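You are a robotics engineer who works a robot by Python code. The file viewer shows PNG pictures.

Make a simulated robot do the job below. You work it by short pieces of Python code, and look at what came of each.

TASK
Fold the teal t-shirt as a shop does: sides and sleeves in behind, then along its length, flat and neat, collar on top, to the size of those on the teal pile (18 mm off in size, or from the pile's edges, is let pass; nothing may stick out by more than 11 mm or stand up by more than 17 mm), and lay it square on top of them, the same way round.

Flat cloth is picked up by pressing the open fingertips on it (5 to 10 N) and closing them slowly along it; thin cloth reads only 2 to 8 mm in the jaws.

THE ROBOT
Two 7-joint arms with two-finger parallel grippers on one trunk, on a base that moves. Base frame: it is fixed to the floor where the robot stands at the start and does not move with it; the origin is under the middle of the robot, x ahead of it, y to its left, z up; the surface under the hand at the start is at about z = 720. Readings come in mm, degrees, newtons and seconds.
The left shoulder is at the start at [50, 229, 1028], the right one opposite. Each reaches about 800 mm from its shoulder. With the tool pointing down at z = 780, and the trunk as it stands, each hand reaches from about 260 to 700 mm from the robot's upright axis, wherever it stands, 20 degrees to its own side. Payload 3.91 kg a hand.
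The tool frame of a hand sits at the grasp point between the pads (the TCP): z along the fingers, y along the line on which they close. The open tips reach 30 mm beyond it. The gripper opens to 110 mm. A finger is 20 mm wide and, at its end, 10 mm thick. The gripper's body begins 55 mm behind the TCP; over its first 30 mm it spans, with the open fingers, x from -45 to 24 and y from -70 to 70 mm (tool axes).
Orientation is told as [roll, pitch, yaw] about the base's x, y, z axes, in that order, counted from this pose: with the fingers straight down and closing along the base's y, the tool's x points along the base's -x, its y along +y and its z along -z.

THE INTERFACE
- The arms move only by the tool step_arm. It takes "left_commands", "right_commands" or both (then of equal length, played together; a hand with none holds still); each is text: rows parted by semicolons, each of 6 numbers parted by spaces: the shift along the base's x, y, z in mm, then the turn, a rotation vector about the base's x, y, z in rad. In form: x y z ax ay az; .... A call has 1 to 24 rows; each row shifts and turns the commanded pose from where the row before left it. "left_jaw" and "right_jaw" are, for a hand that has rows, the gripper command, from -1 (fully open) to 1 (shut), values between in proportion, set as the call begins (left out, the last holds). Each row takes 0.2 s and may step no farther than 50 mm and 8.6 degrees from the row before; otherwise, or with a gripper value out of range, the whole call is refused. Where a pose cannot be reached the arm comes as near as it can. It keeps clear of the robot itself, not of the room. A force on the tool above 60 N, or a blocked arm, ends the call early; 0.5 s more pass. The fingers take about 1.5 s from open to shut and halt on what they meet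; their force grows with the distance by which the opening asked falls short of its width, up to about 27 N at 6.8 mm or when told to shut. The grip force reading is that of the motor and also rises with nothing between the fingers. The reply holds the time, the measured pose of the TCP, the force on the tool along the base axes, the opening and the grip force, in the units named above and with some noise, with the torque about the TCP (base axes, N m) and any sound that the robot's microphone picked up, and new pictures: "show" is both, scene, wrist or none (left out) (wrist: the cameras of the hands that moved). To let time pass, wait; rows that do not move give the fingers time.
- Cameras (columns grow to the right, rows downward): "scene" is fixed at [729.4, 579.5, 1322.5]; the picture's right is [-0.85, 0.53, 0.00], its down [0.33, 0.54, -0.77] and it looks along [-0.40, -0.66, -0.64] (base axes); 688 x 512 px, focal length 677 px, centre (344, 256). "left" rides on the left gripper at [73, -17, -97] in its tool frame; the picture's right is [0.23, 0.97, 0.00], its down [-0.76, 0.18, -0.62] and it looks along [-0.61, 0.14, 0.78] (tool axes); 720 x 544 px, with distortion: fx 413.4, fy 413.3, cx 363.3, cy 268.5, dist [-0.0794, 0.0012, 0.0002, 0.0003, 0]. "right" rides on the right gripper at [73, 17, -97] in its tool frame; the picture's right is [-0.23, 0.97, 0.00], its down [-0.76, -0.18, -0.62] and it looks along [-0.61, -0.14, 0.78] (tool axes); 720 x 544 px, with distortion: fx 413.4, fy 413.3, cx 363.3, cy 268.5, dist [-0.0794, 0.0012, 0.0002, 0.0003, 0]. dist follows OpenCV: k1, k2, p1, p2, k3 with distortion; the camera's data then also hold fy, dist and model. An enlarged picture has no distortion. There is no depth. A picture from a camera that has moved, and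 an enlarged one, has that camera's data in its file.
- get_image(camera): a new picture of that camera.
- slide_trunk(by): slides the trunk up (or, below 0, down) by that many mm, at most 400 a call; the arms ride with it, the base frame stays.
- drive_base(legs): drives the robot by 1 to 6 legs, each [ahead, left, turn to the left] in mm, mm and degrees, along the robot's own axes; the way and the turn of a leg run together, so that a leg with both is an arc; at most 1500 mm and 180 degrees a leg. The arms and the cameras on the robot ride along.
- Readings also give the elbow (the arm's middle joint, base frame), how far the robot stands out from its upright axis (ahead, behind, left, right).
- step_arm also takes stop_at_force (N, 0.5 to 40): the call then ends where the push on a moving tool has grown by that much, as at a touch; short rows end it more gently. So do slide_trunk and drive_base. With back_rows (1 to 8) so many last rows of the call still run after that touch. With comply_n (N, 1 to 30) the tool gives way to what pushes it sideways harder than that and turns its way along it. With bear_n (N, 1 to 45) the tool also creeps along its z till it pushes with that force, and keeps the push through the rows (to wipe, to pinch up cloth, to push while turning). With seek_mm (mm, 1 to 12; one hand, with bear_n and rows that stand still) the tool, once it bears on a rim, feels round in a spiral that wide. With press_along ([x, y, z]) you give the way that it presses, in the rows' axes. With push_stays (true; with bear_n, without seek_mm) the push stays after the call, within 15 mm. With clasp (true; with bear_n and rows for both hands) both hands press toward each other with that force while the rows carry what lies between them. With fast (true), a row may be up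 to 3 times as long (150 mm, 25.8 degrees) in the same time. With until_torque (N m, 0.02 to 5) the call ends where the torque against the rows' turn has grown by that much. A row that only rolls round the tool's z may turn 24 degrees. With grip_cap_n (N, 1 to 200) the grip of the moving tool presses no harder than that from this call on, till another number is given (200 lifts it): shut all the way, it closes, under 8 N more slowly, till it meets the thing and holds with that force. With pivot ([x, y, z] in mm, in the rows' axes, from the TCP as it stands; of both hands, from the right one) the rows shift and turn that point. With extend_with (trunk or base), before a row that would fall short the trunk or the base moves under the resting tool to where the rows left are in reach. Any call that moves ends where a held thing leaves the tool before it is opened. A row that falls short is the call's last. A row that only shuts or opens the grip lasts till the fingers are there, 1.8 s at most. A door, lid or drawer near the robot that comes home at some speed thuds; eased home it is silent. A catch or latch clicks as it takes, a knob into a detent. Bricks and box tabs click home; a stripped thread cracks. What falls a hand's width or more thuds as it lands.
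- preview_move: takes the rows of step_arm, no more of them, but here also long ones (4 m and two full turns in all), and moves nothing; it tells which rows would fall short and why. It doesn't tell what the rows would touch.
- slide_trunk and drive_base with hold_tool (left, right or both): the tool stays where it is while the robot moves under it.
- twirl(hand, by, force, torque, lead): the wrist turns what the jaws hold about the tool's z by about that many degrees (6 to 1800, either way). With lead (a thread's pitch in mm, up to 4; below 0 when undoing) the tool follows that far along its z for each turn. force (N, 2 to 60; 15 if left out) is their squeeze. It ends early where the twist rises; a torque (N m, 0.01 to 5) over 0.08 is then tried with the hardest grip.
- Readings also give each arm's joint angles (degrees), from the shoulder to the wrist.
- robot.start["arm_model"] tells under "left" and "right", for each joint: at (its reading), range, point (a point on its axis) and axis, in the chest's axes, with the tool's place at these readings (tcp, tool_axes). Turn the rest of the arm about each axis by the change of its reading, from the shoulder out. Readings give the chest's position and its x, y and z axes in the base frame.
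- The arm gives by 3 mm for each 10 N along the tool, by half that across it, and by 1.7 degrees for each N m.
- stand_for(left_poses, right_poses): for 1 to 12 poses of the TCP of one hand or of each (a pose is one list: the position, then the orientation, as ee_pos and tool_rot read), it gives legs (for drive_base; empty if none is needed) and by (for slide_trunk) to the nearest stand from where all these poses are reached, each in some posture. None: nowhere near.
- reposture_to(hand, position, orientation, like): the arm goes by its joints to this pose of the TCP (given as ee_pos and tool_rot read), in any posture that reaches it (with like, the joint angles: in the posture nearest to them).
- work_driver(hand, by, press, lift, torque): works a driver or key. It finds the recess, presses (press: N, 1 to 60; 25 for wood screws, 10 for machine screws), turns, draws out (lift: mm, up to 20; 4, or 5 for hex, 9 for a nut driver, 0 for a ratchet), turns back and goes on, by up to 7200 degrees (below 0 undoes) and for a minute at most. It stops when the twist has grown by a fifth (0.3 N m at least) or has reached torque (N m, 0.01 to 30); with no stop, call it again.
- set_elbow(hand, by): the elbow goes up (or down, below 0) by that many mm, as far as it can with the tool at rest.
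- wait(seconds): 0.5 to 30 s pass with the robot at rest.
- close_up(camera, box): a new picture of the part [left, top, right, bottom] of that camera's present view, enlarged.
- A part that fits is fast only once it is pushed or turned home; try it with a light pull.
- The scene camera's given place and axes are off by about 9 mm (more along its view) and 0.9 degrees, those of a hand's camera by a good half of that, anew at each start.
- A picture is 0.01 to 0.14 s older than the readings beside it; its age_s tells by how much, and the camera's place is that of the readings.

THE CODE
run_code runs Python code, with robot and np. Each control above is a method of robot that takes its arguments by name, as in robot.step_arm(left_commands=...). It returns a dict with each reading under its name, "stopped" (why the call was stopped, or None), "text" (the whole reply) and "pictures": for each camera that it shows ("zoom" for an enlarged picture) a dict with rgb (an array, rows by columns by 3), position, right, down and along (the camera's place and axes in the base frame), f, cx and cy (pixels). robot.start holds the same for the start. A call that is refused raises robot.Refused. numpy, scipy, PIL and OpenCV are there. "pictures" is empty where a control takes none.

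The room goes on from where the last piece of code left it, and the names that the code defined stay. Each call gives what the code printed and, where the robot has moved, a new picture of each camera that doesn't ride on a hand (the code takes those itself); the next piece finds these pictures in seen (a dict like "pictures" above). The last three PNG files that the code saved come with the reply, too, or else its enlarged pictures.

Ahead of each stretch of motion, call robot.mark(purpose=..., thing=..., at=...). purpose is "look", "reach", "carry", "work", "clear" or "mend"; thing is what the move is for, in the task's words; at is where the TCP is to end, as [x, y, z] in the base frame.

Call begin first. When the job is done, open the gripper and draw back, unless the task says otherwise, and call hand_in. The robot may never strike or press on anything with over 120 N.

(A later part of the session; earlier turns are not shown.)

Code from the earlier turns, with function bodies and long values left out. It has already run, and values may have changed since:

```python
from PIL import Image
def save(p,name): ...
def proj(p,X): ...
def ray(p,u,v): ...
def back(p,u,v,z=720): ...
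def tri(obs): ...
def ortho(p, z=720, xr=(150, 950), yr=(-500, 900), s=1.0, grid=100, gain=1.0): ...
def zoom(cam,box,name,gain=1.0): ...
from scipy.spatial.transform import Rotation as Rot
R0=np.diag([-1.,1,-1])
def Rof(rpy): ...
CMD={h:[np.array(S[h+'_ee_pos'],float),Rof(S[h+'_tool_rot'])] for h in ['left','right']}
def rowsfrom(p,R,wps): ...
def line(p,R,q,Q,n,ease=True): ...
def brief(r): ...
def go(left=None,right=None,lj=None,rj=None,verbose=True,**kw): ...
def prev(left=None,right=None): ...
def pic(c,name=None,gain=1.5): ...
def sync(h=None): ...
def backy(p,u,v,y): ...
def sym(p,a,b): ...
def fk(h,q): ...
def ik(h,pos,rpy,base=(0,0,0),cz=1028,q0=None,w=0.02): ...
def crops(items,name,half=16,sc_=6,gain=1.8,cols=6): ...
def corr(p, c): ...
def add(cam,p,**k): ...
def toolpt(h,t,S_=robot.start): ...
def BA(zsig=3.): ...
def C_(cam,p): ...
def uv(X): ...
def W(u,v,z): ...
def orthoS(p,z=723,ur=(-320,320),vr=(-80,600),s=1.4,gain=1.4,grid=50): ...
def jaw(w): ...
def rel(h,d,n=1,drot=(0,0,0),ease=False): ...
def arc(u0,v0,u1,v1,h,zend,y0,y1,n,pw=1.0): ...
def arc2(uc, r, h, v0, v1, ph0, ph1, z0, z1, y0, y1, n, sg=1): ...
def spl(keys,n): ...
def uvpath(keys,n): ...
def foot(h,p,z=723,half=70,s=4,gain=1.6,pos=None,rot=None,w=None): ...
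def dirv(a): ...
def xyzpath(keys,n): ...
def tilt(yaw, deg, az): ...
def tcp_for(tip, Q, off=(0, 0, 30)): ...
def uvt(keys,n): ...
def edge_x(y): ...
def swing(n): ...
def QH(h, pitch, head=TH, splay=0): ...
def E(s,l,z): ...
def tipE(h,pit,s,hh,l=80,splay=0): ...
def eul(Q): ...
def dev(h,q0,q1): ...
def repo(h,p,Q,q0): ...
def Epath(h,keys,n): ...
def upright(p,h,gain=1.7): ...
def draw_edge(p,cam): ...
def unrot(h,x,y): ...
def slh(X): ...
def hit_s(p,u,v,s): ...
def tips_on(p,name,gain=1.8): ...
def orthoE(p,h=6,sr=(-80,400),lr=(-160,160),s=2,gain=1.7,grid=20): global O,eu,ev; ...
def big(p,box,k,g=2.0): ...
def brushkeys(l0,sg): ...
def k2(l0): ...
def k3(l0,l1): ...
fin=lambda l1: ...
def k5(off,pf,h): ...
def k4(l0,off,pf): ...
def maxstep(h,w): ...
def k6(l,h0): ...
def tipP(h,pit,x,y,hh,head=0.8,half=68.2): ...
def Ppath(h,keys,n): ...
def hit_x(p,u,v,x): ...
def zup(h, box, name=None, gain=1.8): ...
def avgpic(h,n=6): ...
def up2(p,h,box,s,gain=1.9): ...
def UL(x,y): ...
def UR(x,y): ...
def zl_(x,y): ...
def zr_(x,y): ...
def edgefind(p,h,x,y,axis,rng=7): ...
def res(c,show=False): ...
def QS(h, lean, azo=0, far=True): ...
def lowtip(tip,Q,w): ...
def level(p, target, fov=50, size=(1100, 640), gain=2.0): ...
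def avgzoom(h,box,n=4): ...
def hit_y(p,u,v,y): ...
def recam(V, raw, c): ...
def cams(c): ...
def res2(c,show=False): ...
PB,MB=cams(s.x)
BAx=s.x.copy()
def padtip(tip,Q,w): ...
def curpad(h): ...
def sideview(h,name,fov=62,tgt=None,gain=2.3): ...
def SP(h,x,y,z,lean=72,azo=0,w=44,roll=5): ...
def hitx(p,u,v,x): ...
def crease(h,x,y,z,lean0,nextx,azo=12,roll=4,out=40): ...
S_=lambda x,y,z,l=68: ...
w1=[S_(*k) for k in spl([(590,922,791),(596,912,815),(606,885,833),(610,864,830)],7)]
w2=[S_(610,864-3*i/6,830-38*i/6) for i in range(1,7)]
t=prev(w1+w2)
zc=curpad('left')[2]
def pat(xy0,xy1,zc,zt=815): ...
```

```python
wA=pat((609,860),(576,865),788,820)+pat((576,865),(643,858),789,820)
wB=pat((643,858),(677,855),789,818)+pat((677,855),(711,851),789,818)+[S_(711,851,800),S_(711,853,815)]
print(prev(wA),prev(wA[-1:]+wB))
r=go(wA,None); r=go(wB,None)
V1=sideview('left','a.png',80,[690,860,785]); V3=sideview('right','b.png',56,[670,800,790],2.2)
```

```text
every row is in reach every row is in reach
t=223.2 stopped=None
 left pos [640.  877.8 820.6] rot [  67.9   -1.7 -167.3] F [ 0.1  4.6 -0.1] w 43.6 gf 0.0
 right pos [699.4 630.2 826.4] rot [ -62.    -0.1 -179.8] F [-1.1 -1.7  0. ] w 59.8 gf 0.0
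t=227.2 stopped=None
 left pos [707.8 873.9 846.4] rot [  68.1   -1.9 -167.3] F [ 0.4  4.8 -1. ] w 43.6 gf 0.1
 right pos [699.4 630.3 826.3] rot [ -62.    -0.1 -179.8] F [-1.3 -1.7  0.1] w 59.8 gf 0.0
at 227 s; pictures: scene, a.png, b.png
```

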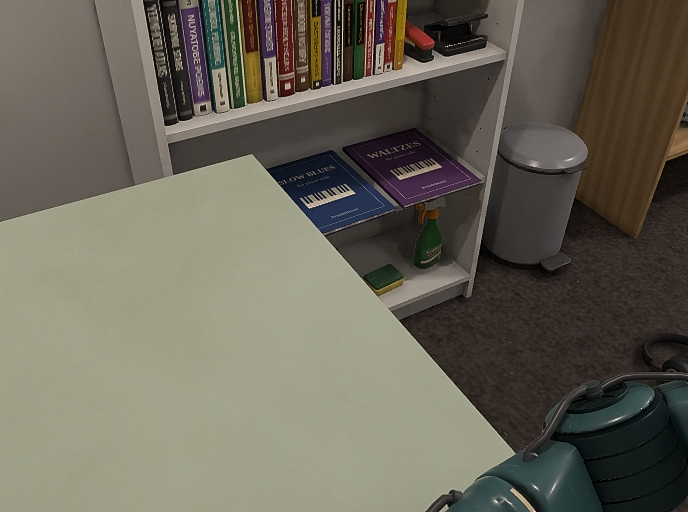

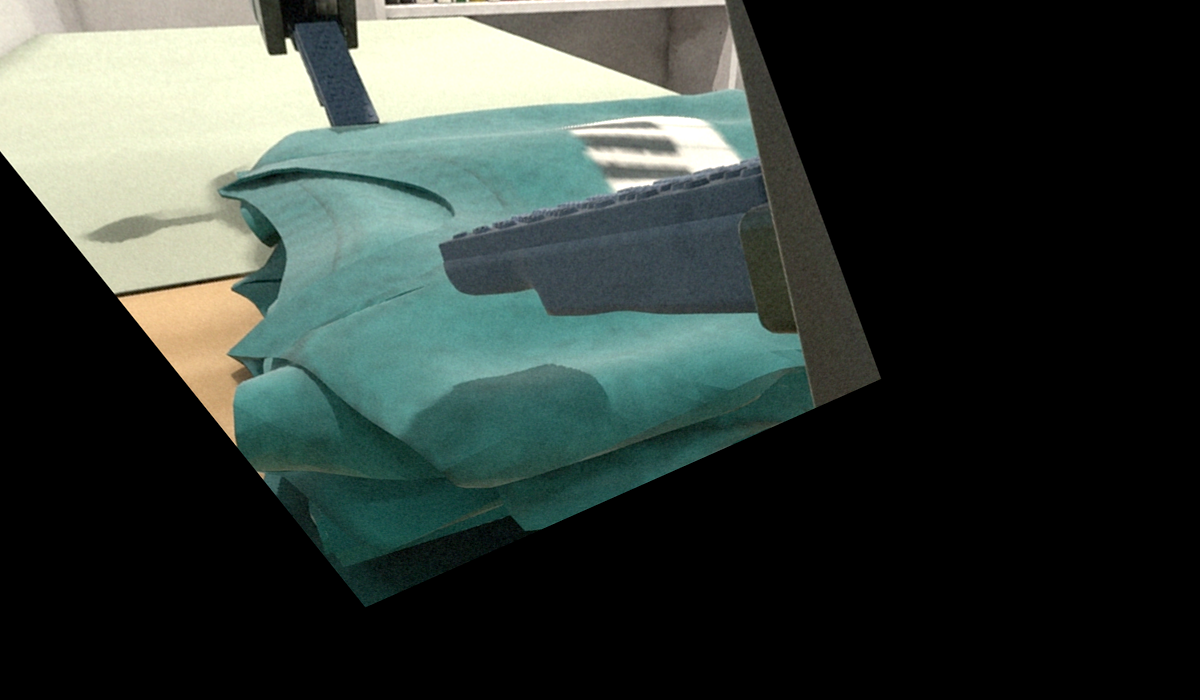

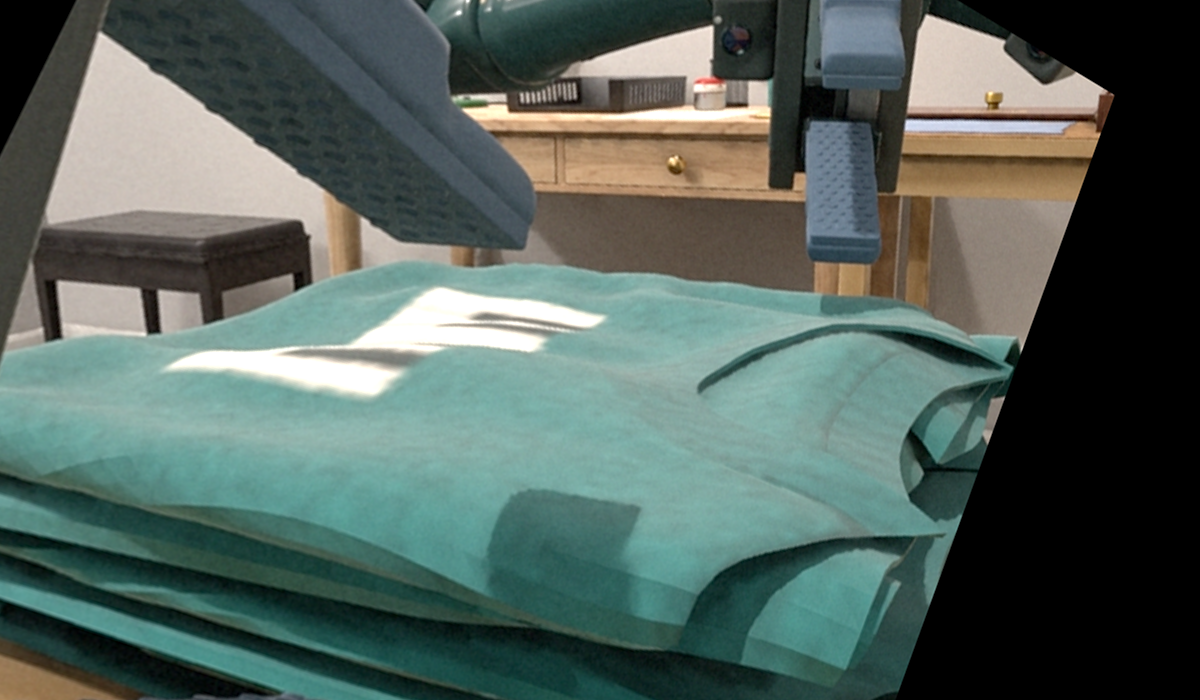

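```python
Q=QH('left',5,head=0)
Q=Rot.from_euler('x',12,degrees=True)*Q
M=Q.as_matrix()@R0; print(np.round(M[:,2],2))
t_=np.array([630,893,1040])-M@[73,-17,-97]; print(t_)
w=line(*CMD['left'],t_,Q,17)
w=[(p_+np.array([0,0,15])*np.sin(np.pi*(i+1)/17),q_) for i,(p_,q_) in enumerate(w)]
for p_,q_ in w[1::3]:
    M_=q_.as_matrix()@R0; print(np.round(p_+M_@[0,27,30]),np.round(p_+M_@[0,-27,30]))
t=prev(w);print(t)
if 'every row' in t:
    robot.mark(purpose='mend',thing="teal pile (on the way to push it back)",at=[float(v) for v in t_])
    go(w,None,lj=jaw(20))
    LT=avgpic('left',6); LTc=corr(LT,MB['left'])
    Image.fromarray(upright(LT,'left',1.9)).save('a.png')
    Image.fromarray(ortho(LTc,z=780,xr=(490,810),yr=(630,930),s=2.5,grid=50,gain=1.9)).save('b.png')
```

```text
[ 0.09  0.21 -0.97]
[655.38941691 841.37786412 931.75244762]
[717. 833. 869.] [706. 855. 821.]
[717. 831. 882.] [694. 856. 840.]
[713. 832. 893.] [678. 857. 861.]
[705. 837. 900.] [659. 855. 880.]
[695. 843. 905.] [642. 852. 894.]
[685. 847. 905.] [631. 848. 900.]
every row is in reach
t=231.2 stopped=None
 left pos [655.2 841.8 932.3] rot [  5.1  11.9 -90.1] F [ 0.4 -0.8 -1.1] w 19.8 gf 0.1
 right pos [699.5 630.2 826.5] rot [ -62.    -0.1 -179.8] F [-1.2 -1.6 -0.1] w 59.8 gf 0.1
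at 231 s; pictures: scene, a.png, b.png
```

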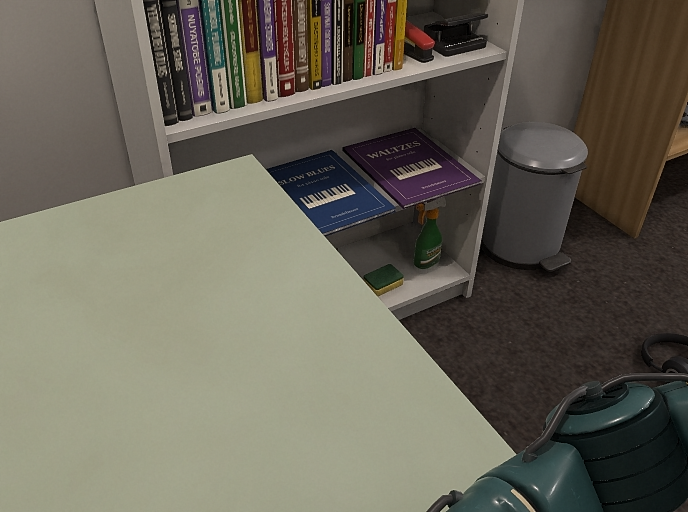

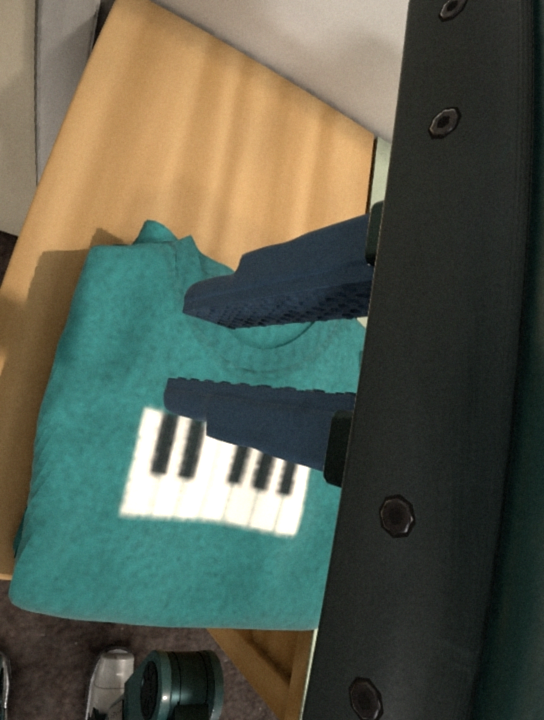

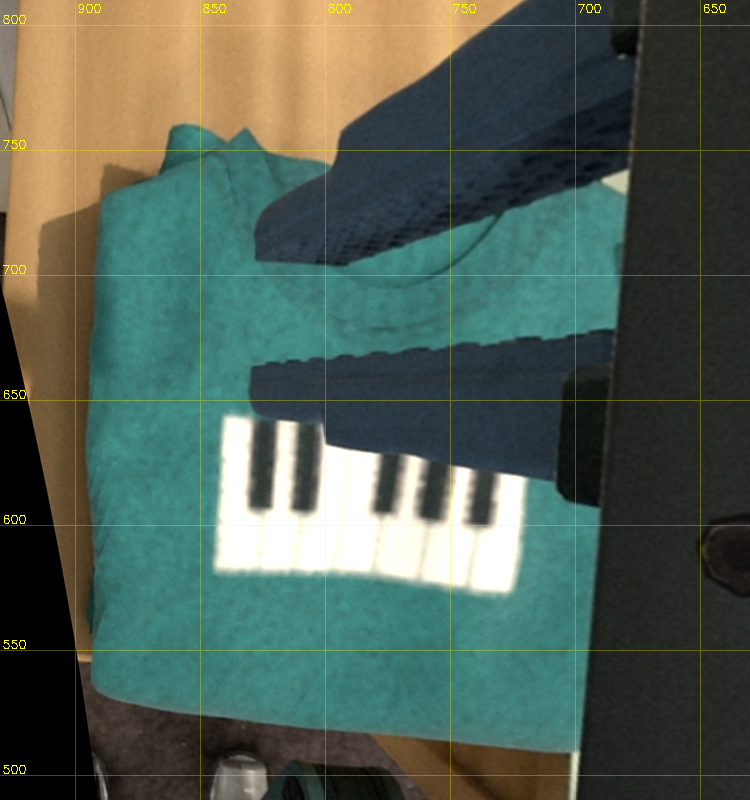

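```python
RS2=avgpic('right',6); cS=BAx[6:12]+BAx[30:36]; RS2c=corr(RS2,cS)
o1=ortho(RS2c,z=730,xr=(500,800),yr=(630,760),s=2.5,grid=25,gain=2.2); o2=ortho(PB['rightS'],z=730,xr=(500,800),yr=(630,760),s=2.5,grid=25,gain=2.2)
o3=ortho(RS2c,z=750,xr=(500,800),yr=(630,760),s=2.5,grid=25,gain=2.2)
Image.fromarray(np.hstack([o2,o1,o3])).save('a.png')
ZR2=recam(avgzoom('right',[130,0,610,362]),RS2,cS); VR2=level(ZR2,[690,700,770],66,(1200,700),2.3); Image.fromarray(VR2['rgb']).save('b.png')
Image.fromarray(ortho(PB['leftS'],z=730,xr=(500,800),yr=(820,960),s=2.5,grid=25,gain=2.6)).save('c.png')
```

```text
at 231 s; pictures: a.png, b.png, c.png
```

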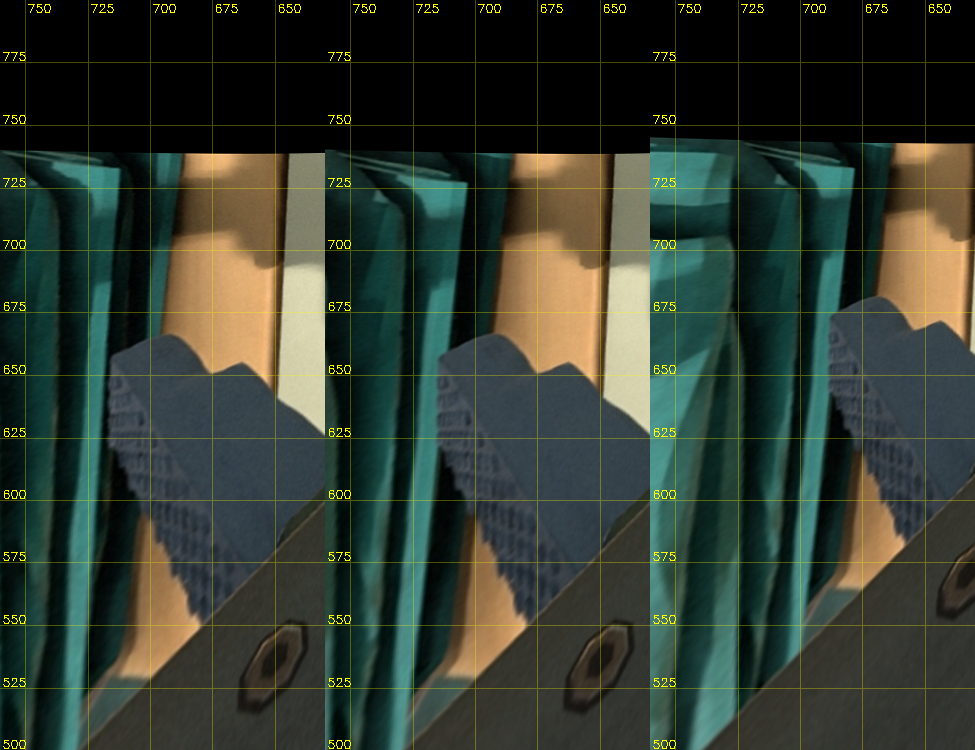

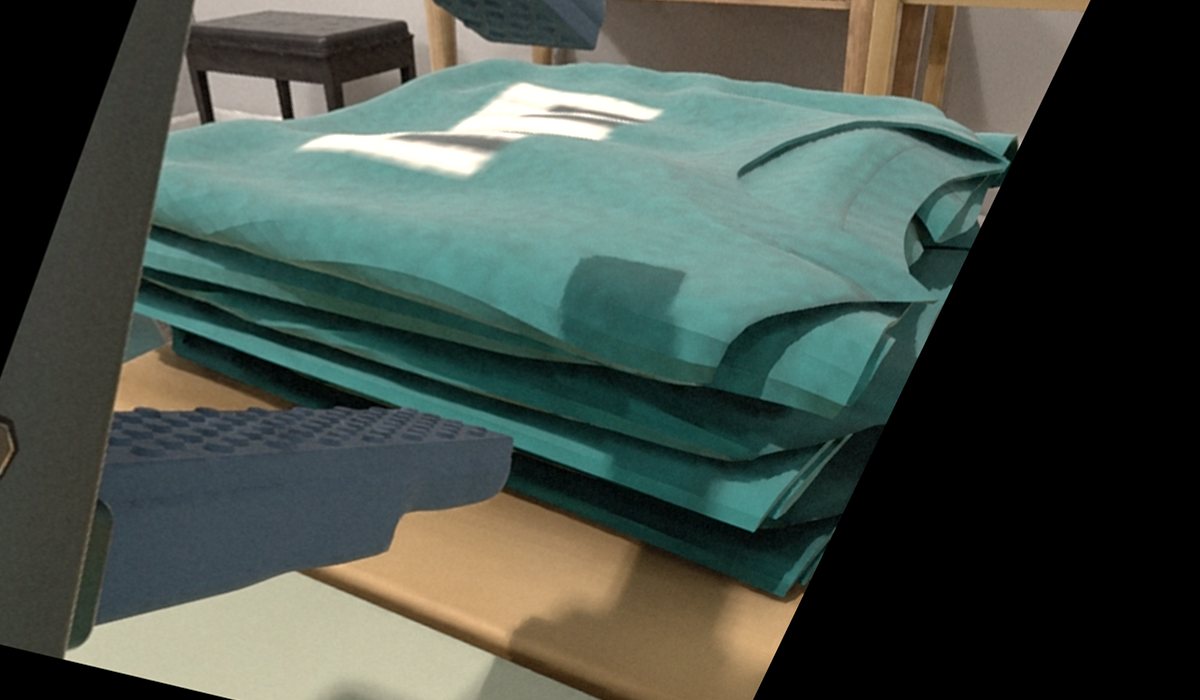

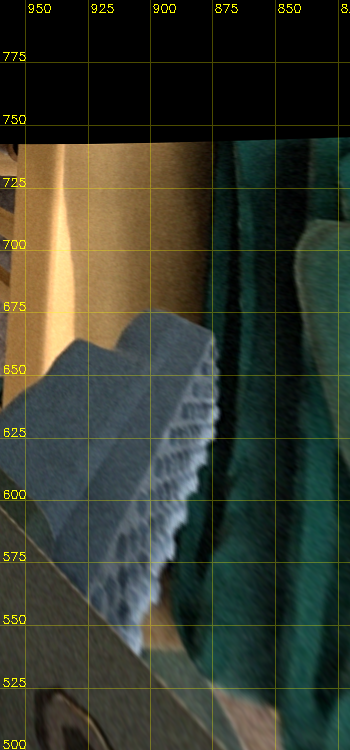

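```python
p1,Q1=SP('left',703,912,789,lean=72,azo=12,roll=4,w=50)
w=line(*CMD['left'],p1,Q1,18)
w=[(p_+np.array([0,22,10])*np.sin(np.pi*(i+1)/18),q_) for i,(p_,q_) in enumerate(w)]
for p_,q_ in w[8::2]+w[-1:]:
    M_=q_.as_matrix()@R0; print(np.round(p_+M_@[0,35,30]),np.round(p_+M_@[0,-35,30]))
t=prev(w);print(t)
if 'every row' in t:
    robot.mark(purpose='mend',thing="left side fold of the teal t-shirt (tuck deeper)",at=[float(v) for v in p1])
    go(w,None,lj=jaw(50)); print(curpad('left'))
    V1=sideview('left','a.png',66,[700,880,780],2.6)
```

```text
[715. 882. 883.] [665. 911. 843.]
[716. 887. 875.] [677. 917. 826.]
[715. 891. 867.] [686. 920. 810.]
[713. 894. 858.] [694. 920. 796.]
[712. 895. 850.] [700. 917. 784.]
[711. 895. 846.] [702. 915. 780.]
every row is in reach
t=235.2 stopped=None
 left pos [700.2 933.  821.4] rot [  72.    -3.7 -166.8] F [ 0.6  5.  -1. ] w 49.7 gf 0.1
 right pos [699.4 630.2 826.3] rot [ -62.    -0.1 -179.8] F [-1.2 -1.6  0. ] w 59.8 gf 0.0
[702.89442877 912.21344848 788.56432079]
at 235 s; pictures: scene, a.png
```

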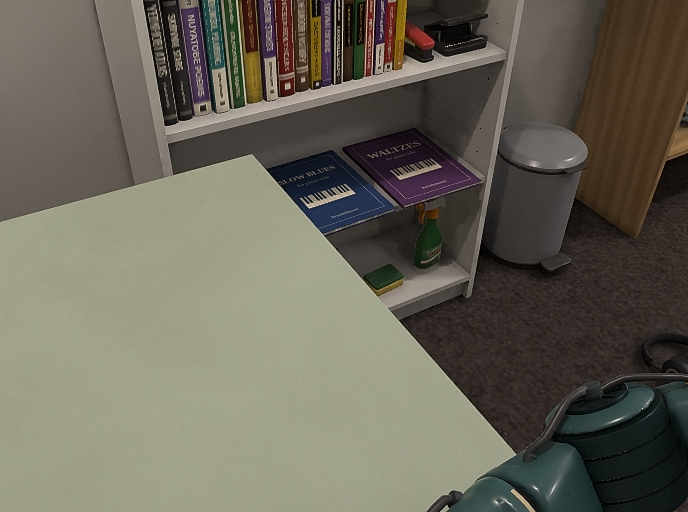

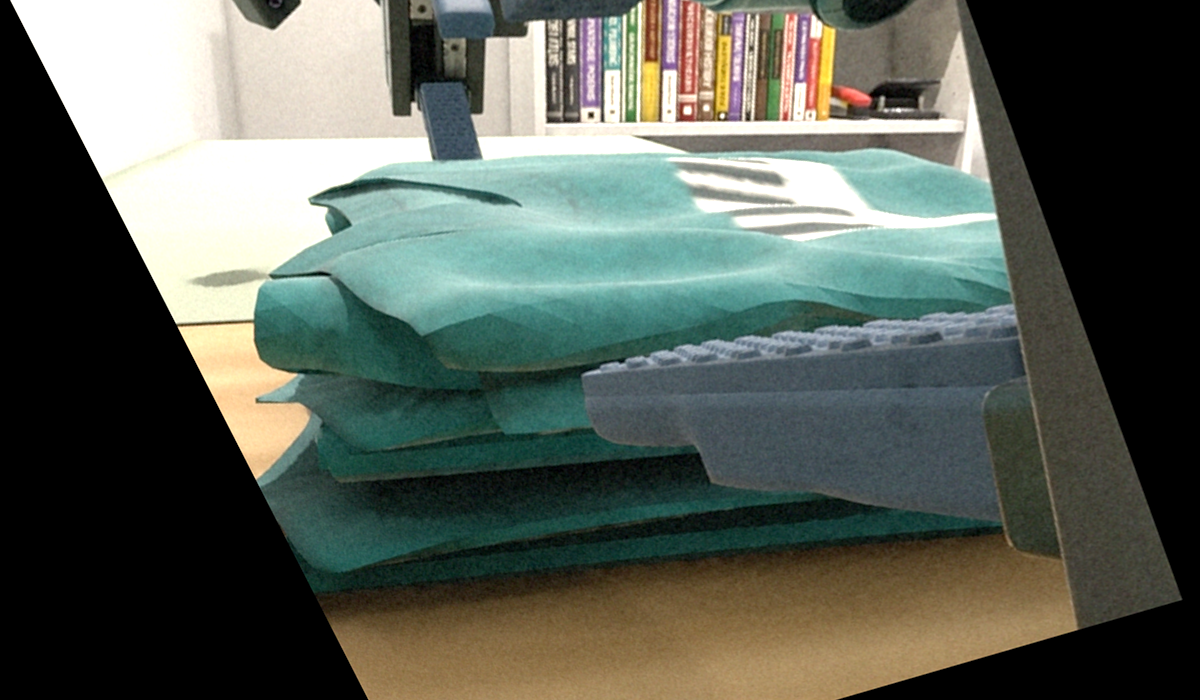

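```python
for nm,(u,v) in dict(topEdge=(560,285),upperLipLow=(560,366),upperEnd=(445,368),lowerLipEnd=(503,432),lowerLip=(570,431),lowerInner=(482,375),pileTopCorner=(365,450),pileLow=(340,481),hemBottom=(400,385),mouth2=(800,310)).items():
    print(nm,[np.round(hit_y(V1,u,v,y)[[0,2]]).tolist() for y in (860,870,880,890)])
# corner of upper lip and lower lip against the top view
LTo=LTc
print(tri([(V1,425,335),(LTc,*UL(92,249))]))
V4=sideview('left','a.png',40,[712,880,775],3.0)
```

```text
topEdge [[703.0, 788.0], [705.0, 790.0], [707.0, 793.0], [710.0, 795.0]]
upperLipLow [[703.0, 771.0], [705.0, 774.0], [708.0, 778.0], [710.0, 781.0]]
upperEnd [[726.0, 773.0], [727.0, 776.0], [728.0, 779.0], [729.0, 782.0]]
lowerLipEnd [[715.0, 758.0], [717.0, 762.0], [718.0, 766.0], [720.0, 770.0]]
lowerLip [[701.0, 757.0], [703.0, 761.0], [706.0, 765.0], [708.0, 769.0]]
lowerInner [[719.0, 771.0], [720.0, 774.0], [722.0, 777.0], [723.0, 780.0]]
pileTopCorner [[743.0, 757.0], [743.0, 761.0], [743.0, 765.0], [743.0, 769.0]]
pileLow [[748.0, 751.0], [748.0, 755.0], [748.0, 760.0], [747.0, 764.0]]
hemBottom [[735.0, 770.0], [736.0, 773.0], [736.0, 777.0], [737.0, 780.0]]
mouth2 [[649.0, 779.0], [654.0, 782.0], [660.0, 785.0], [665.0, 788.0]]
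(array([729.88567485, 887.74948085, 786.47378229]), [array([13.6,  4.6]), array([3.7, 1.7])])
at 235 s; pictures: a.png
```

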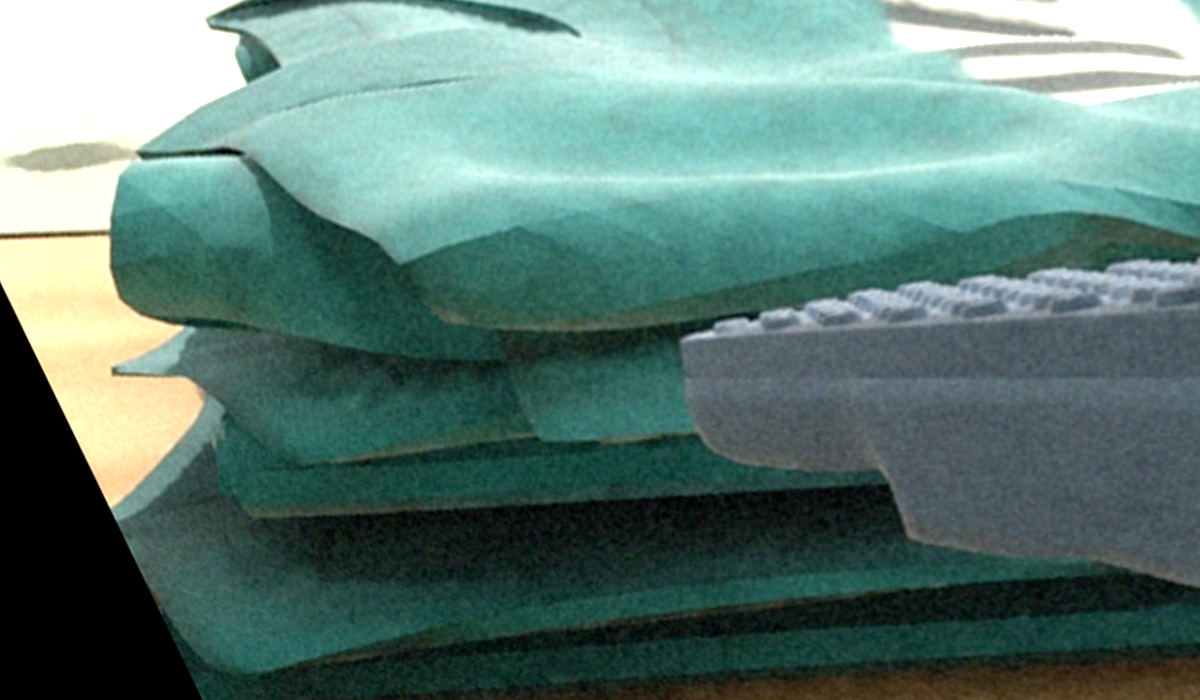

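```python
w1=[SP('left',703,y,z,lean=l,azo=12,roll=4,w=50) for y,z,l in ((903,780,72),(895,777,72),(888,778,72),(882,783,72),(875,788,71),(866,790,68),(857,791,63),(849,791,57),(843,791,52),(840,791,48))]
t=prev(w1);print(t)
if 'every row' in t:
    go(w1,None); print(curpad('left'))
    V1=sideview('left','a.png',72,[700,855,790],2.4); V3=sideview('right','b.png',56,[670,800,790],2.2)
```

```text
every row is in reach
t=237.6 stopped=None
 left pos [703.4 845.9 829.8] rot [  47.6   -3.1 -165.2] F [ 0.   3.6 -0.3] w 49.7 gf 0.0
 right pos [699.4 630.3 826.4] rot [ -62.    -0.1 -179.8] F [-1.1 -1.6  0. ] w 59.8 gf 0.1
[702.76157771 840.1488688  791.27676796]
at 238 s; pictures: scene, a.png, b.png
```

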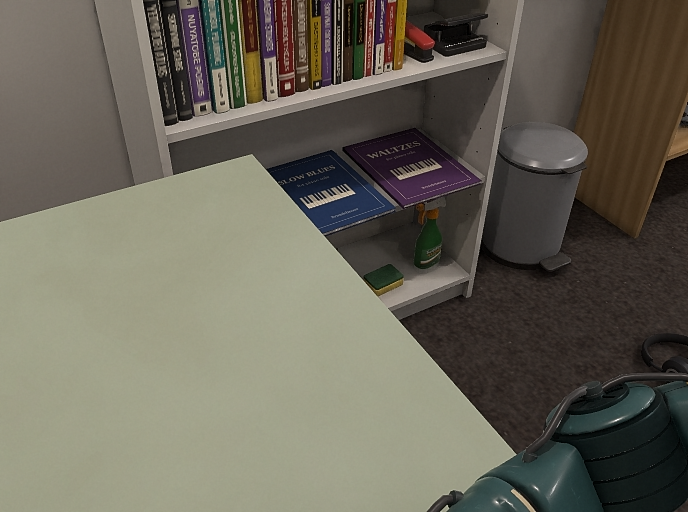

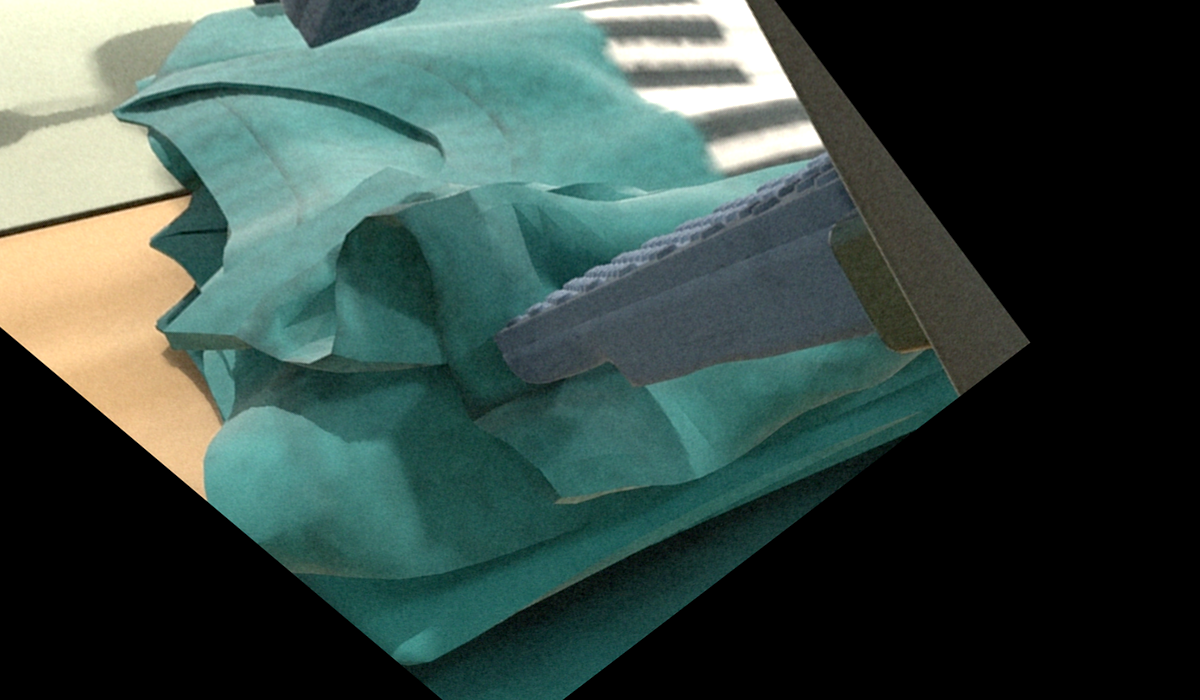

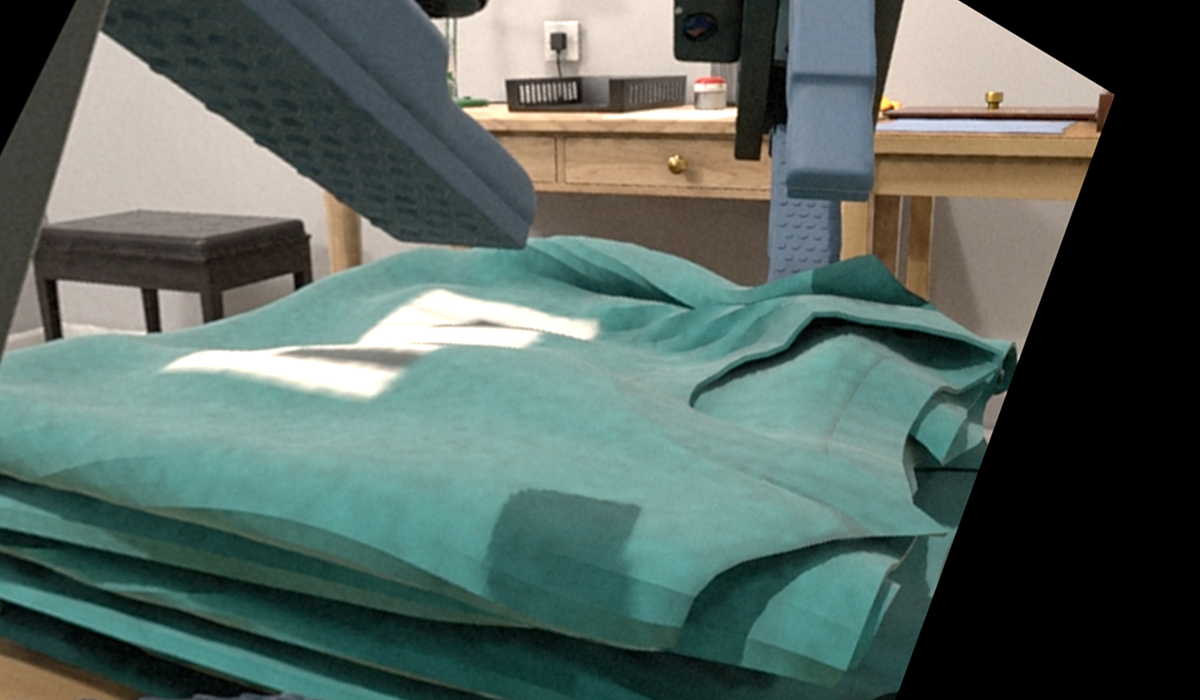

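```python
V4=sideview('left','a.png',46,[700,850,790],2.8)
V5=sideview('right','b.png',26,[695,840,800],2.2)
print('crest',tri([(V1,388,168),(V3,872,256)]))
print('neckL',tri([(V1,160,326),(V3,1003,362)]))
print('saddle',tri([(V1,520,185),(V3,745,288)]))
```

```text
crest (array([727.25244784, 835.62005095, 815.45703952]), [array([-31.5,  29. ]), array([-19.1, -12.1])])
neckL (array([762.12365962, 816.23596251, 791.96710539]), [array([-35.1,   9.9]), array([-22.1,  -0.9])])
saddle (array([699.75788208, 827.41507933, 804.16996773]), [array([-5. ,  6.5]), array([-3.7, -3.5])])
at 238 s; pictures: a.png, b.png
```

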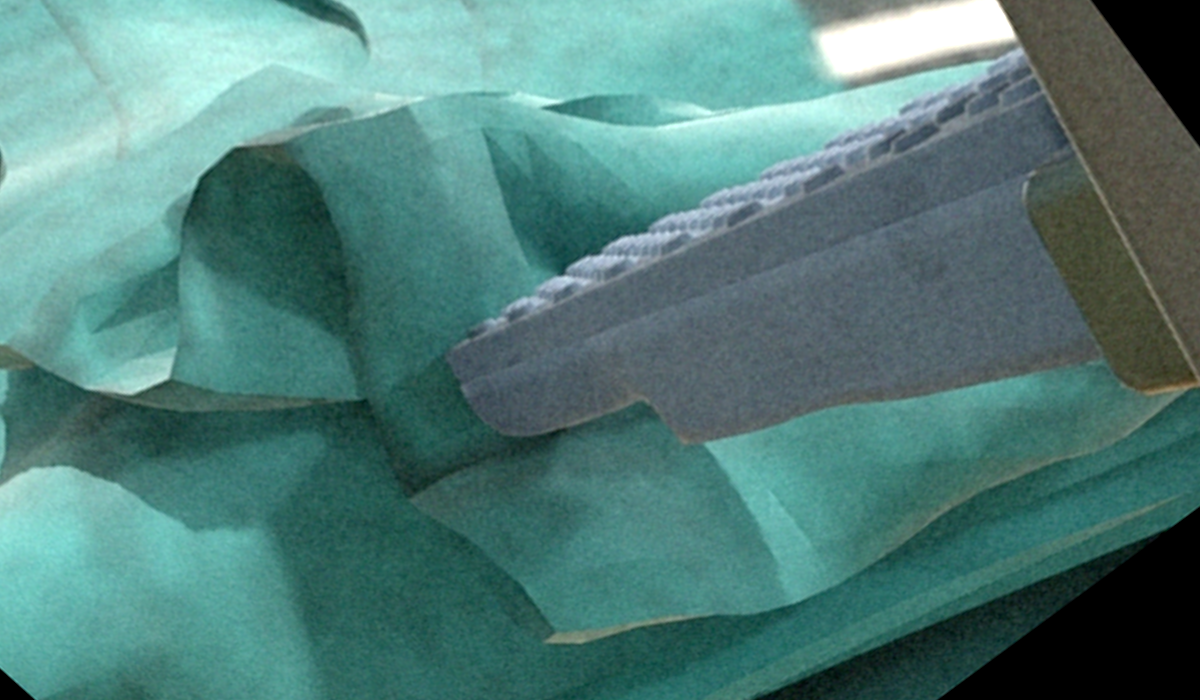

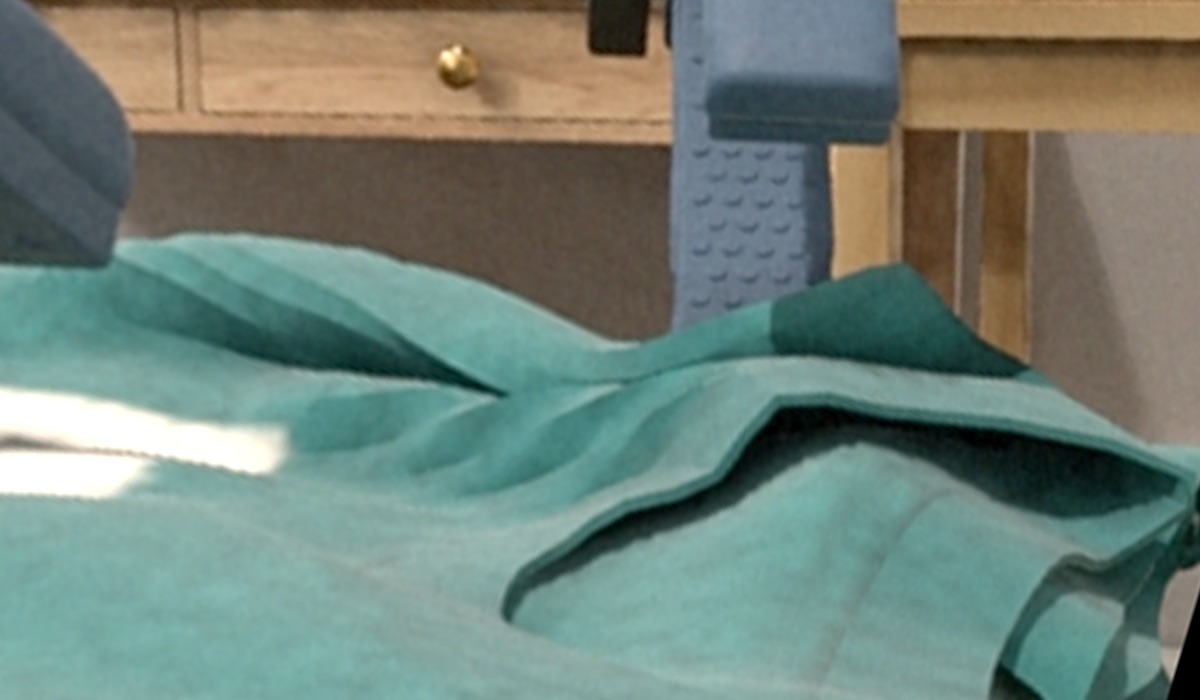

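```python
def crease2(h,x,y,z,lean0,w0,dy,nextp,azo=12,roll=4,wo=50,rel_=True):
    s=1 if h=='left' else -1
    T_=lambda x_,y_,z_,l,w_: SP(h,x_,y_,z_,lean=l,azo=azo,roll=roll,w=w_)
    a=(lambda w:(w,None)) if h=='left' else (lambda w:(None,w)); J=h[0]+'j'
    wa=[T_(x,y,z,lean0,w_) for w_ in ((w0+20)/2-4,20)]
    wb=[T_(x,y,z,lean0,w_) for w_ in (8,5)]+[T_(x,y+s*dy*f,z-1.5*f,lean0+(73-lean0)*f,5) for f in (.25,.5,.75,1)]
    t=prev(*a(wa+wb))
    if 'every row' not in t: print(t); return False
    go(*a(wa),**{J:jaw(20)},verbose=False); go(*a(wb),**{J:1.0})
    return True
def unhand(h,x,y,z,nx,ny,azo=12,roll=4,wo=50):
    T_=lambda x_,y_,z_,l,w_: SP(h,x_,y_,z_,lean=l,azo=azo,roll=roll,w=w_)
    a=(lambda w:(w,None)) if h=='left' else (lambda w:(None,w)); J=h[0]+'j'
    w4=[T_(x,y,z,73,w_) for w_ in (19,34,wo)]+[T_(x+(nx-x)*f,y+(ny-y)*g,z,72,wo) for f,g in ((0.02,.17),(.08,.42),(.25,.7),(.6,.92),(1,1))]
    t=prev(*a(w4))
    if 'every row' not in t: print(t); return False
    go(*a(w4),**{J:jaw(wo)}); return True
crease2('left',703,840,791,48,50,10,None)
V1=sideview('left','a.png',72,[700,855,790],2.4); V3=sideview('right','b.png',56,[670,800,790],2.2)
```

```text
t=240.2 stopped=None
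 left pos [697.6 878.3 801.4] rot [  72.7   -3.8 -166.9] F [ 0.5  5.  -1. ] w 3.2 gf 10.3
 right pos [699.4 630.2 826.4] rot [ -62.1   -0.1 -179.8] F [-1.4 -1.6  0.1] w 59.8 gf 0.0
at 240 s; pictures: scene, a.png, b.png
```

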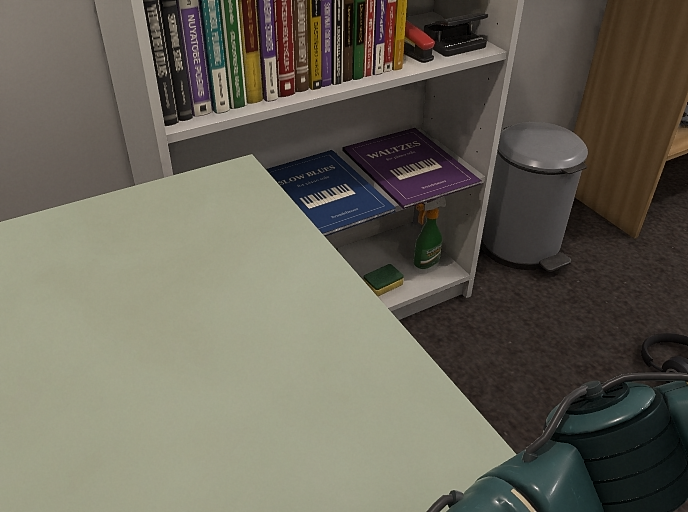

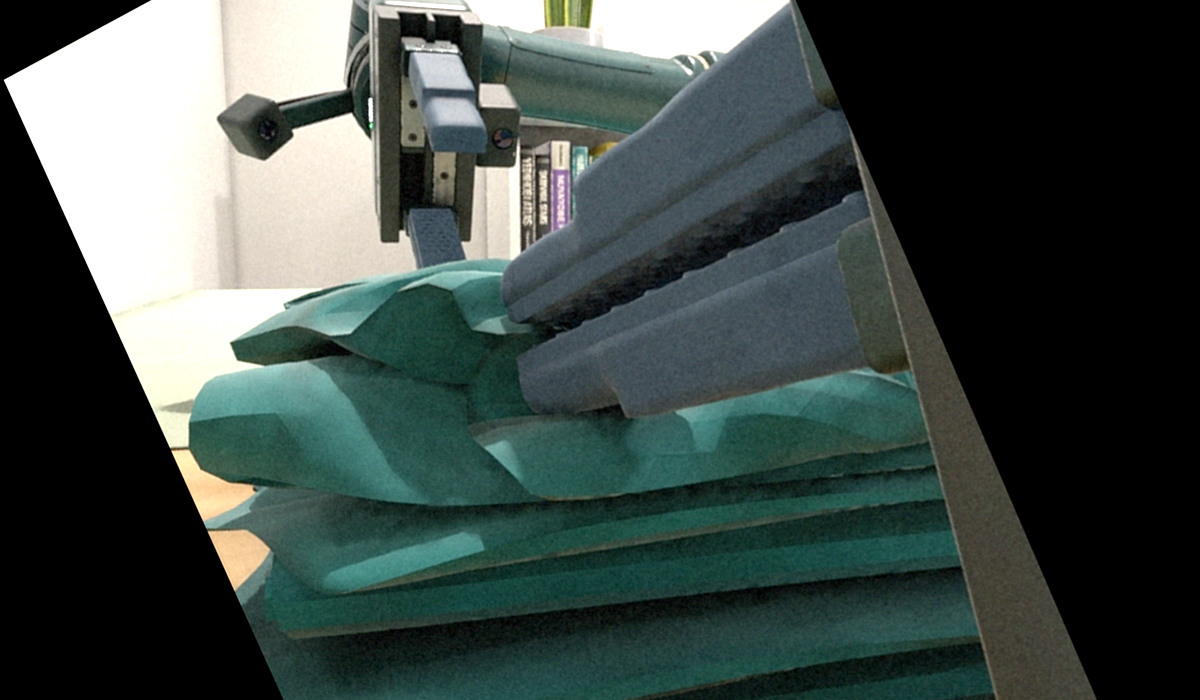

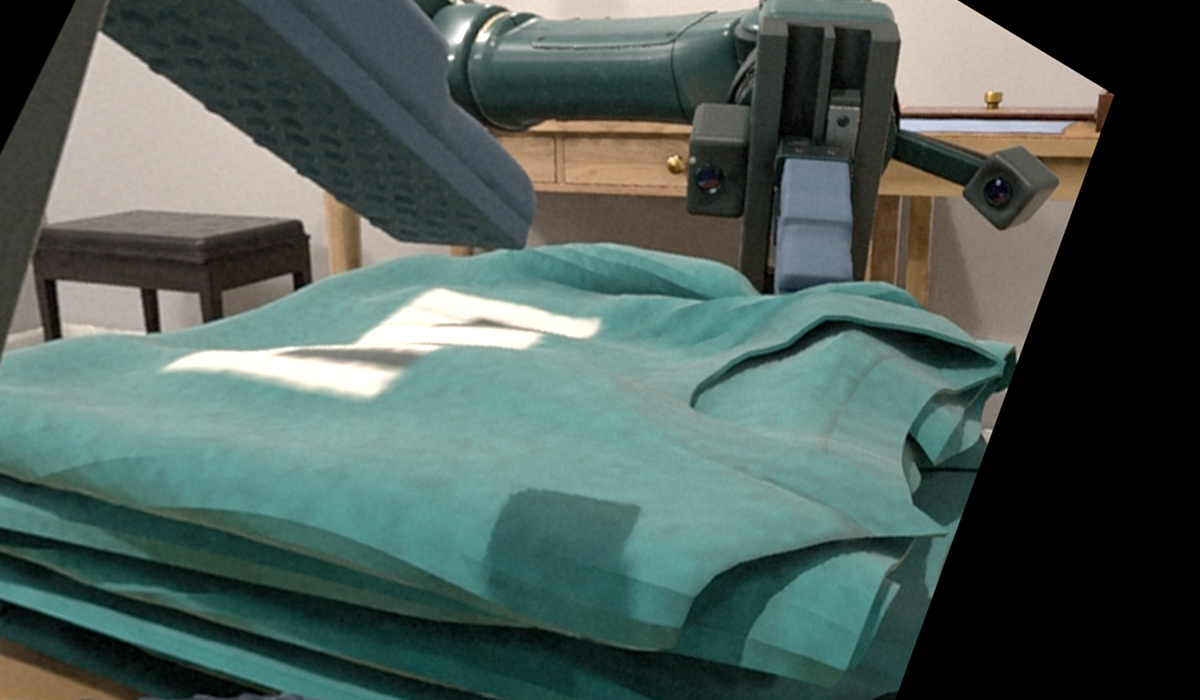

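```python
go([SP('left',703,y,789.5,lean=73,azo=12,roll=4,w=5) for y in (854,858,861,861)],None)
V1=sideview('left','a.png',72,[700,855,790],2.4); V3=sideview('right','b.png',56,[670,800,790],2.2)
```

```text
t=241.2 stopped=None
 left pos [697.3 889.2 800.4] rot [  72.6   -3.9 -166.8] F [ 0.6  4.8 -0.9] w 3.2 gf 10.6
 right pos [699.5 630.3 826.3] rot [ -62.    -0.1 -179.8] F [-1.3 -1.3  0. ] w 59.8 gf 0.1
at 241 s; pictures: scene, a.png, b.png
```

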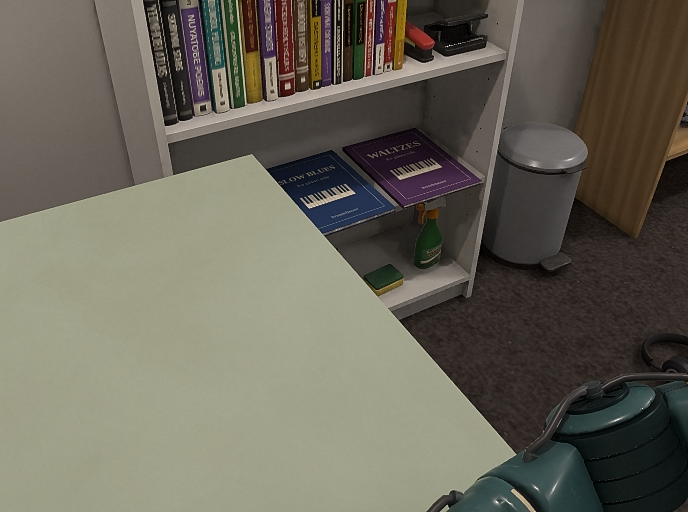

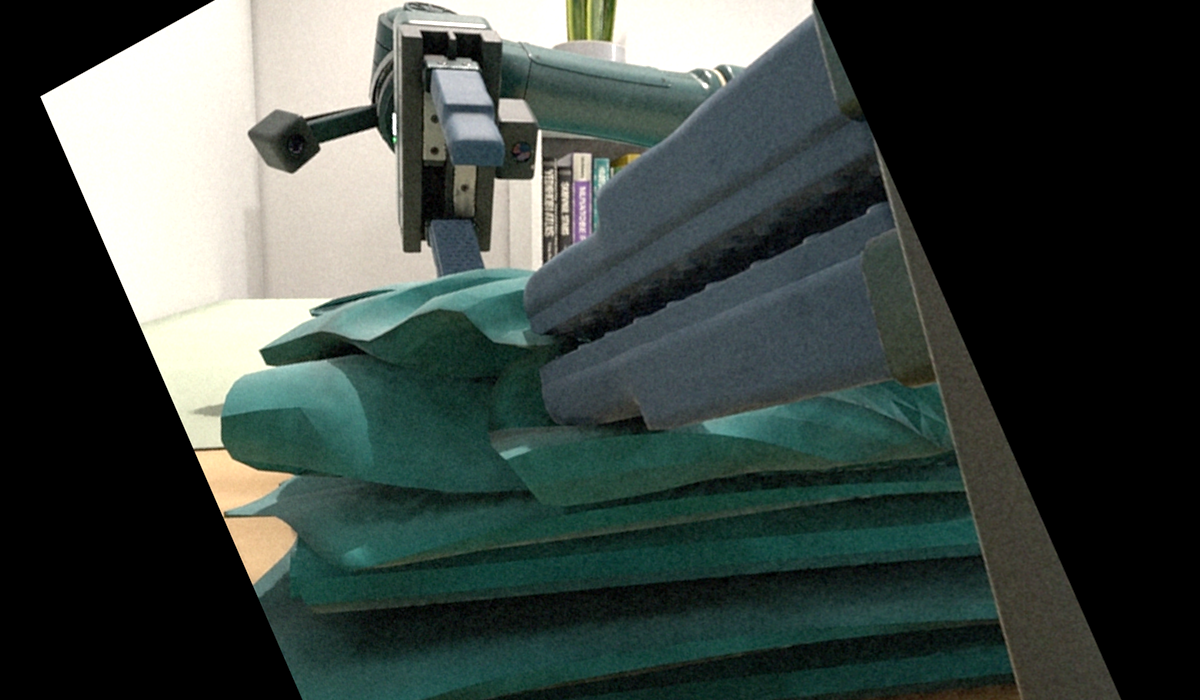

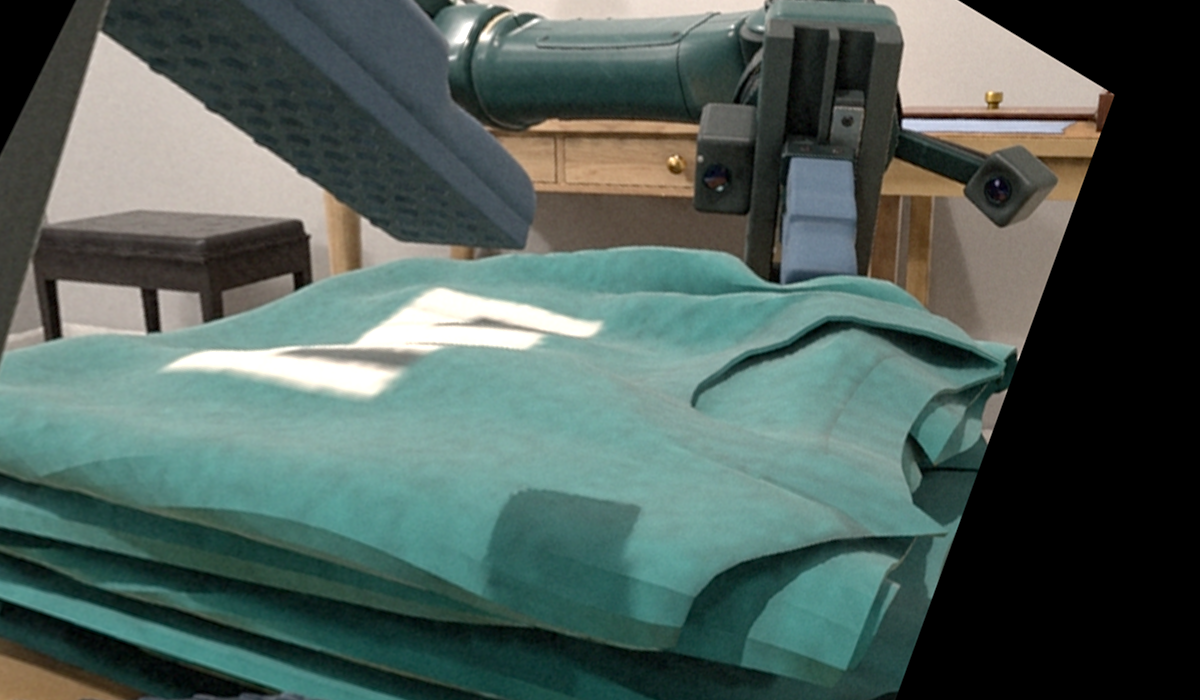

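```python
go([SP('left',703,y,789,lean=73,azo=12,roll=4,w=5) for y in (865,869,870)],None)
V3=sideview('right','c.png',56,[670,800,790],2.2)
unhand('left',703,870,789,675,912)
V1=sideview('left','a.png',72,[685,870,785],2.4); V3=sideview('right','b.png',56,[670,800,790],2.2)
```

```text
t=242.2 stopped=None
 left pos [697.7 898.7 800.1] rot [  72.6   -3.9 -166.8] F [ 0.4  4.9 -1.2] w 3.2 gf 9.9
 right pos [699.4 630.3 826.3] rot [ -62.    -0.1 -179.8] F [-1.2 -1.3  0. ] w 59.8 gf 0.1
t=244.3 stopped=None
 left pos [672.4 934.2 822.6] rot [  71.9   -3.9 -166.8] F [ 0.4  4.8 -1.2] w 49.7 gf 0.2
 right pos [699.4 630.2 826.4] rot [ -62.1   -0.1 -179.8] F [-1.3 -1.4  0. ] w 59.8 gf 0.2
at 244 s; pictures: scene, c.png, a.png, b.png
```

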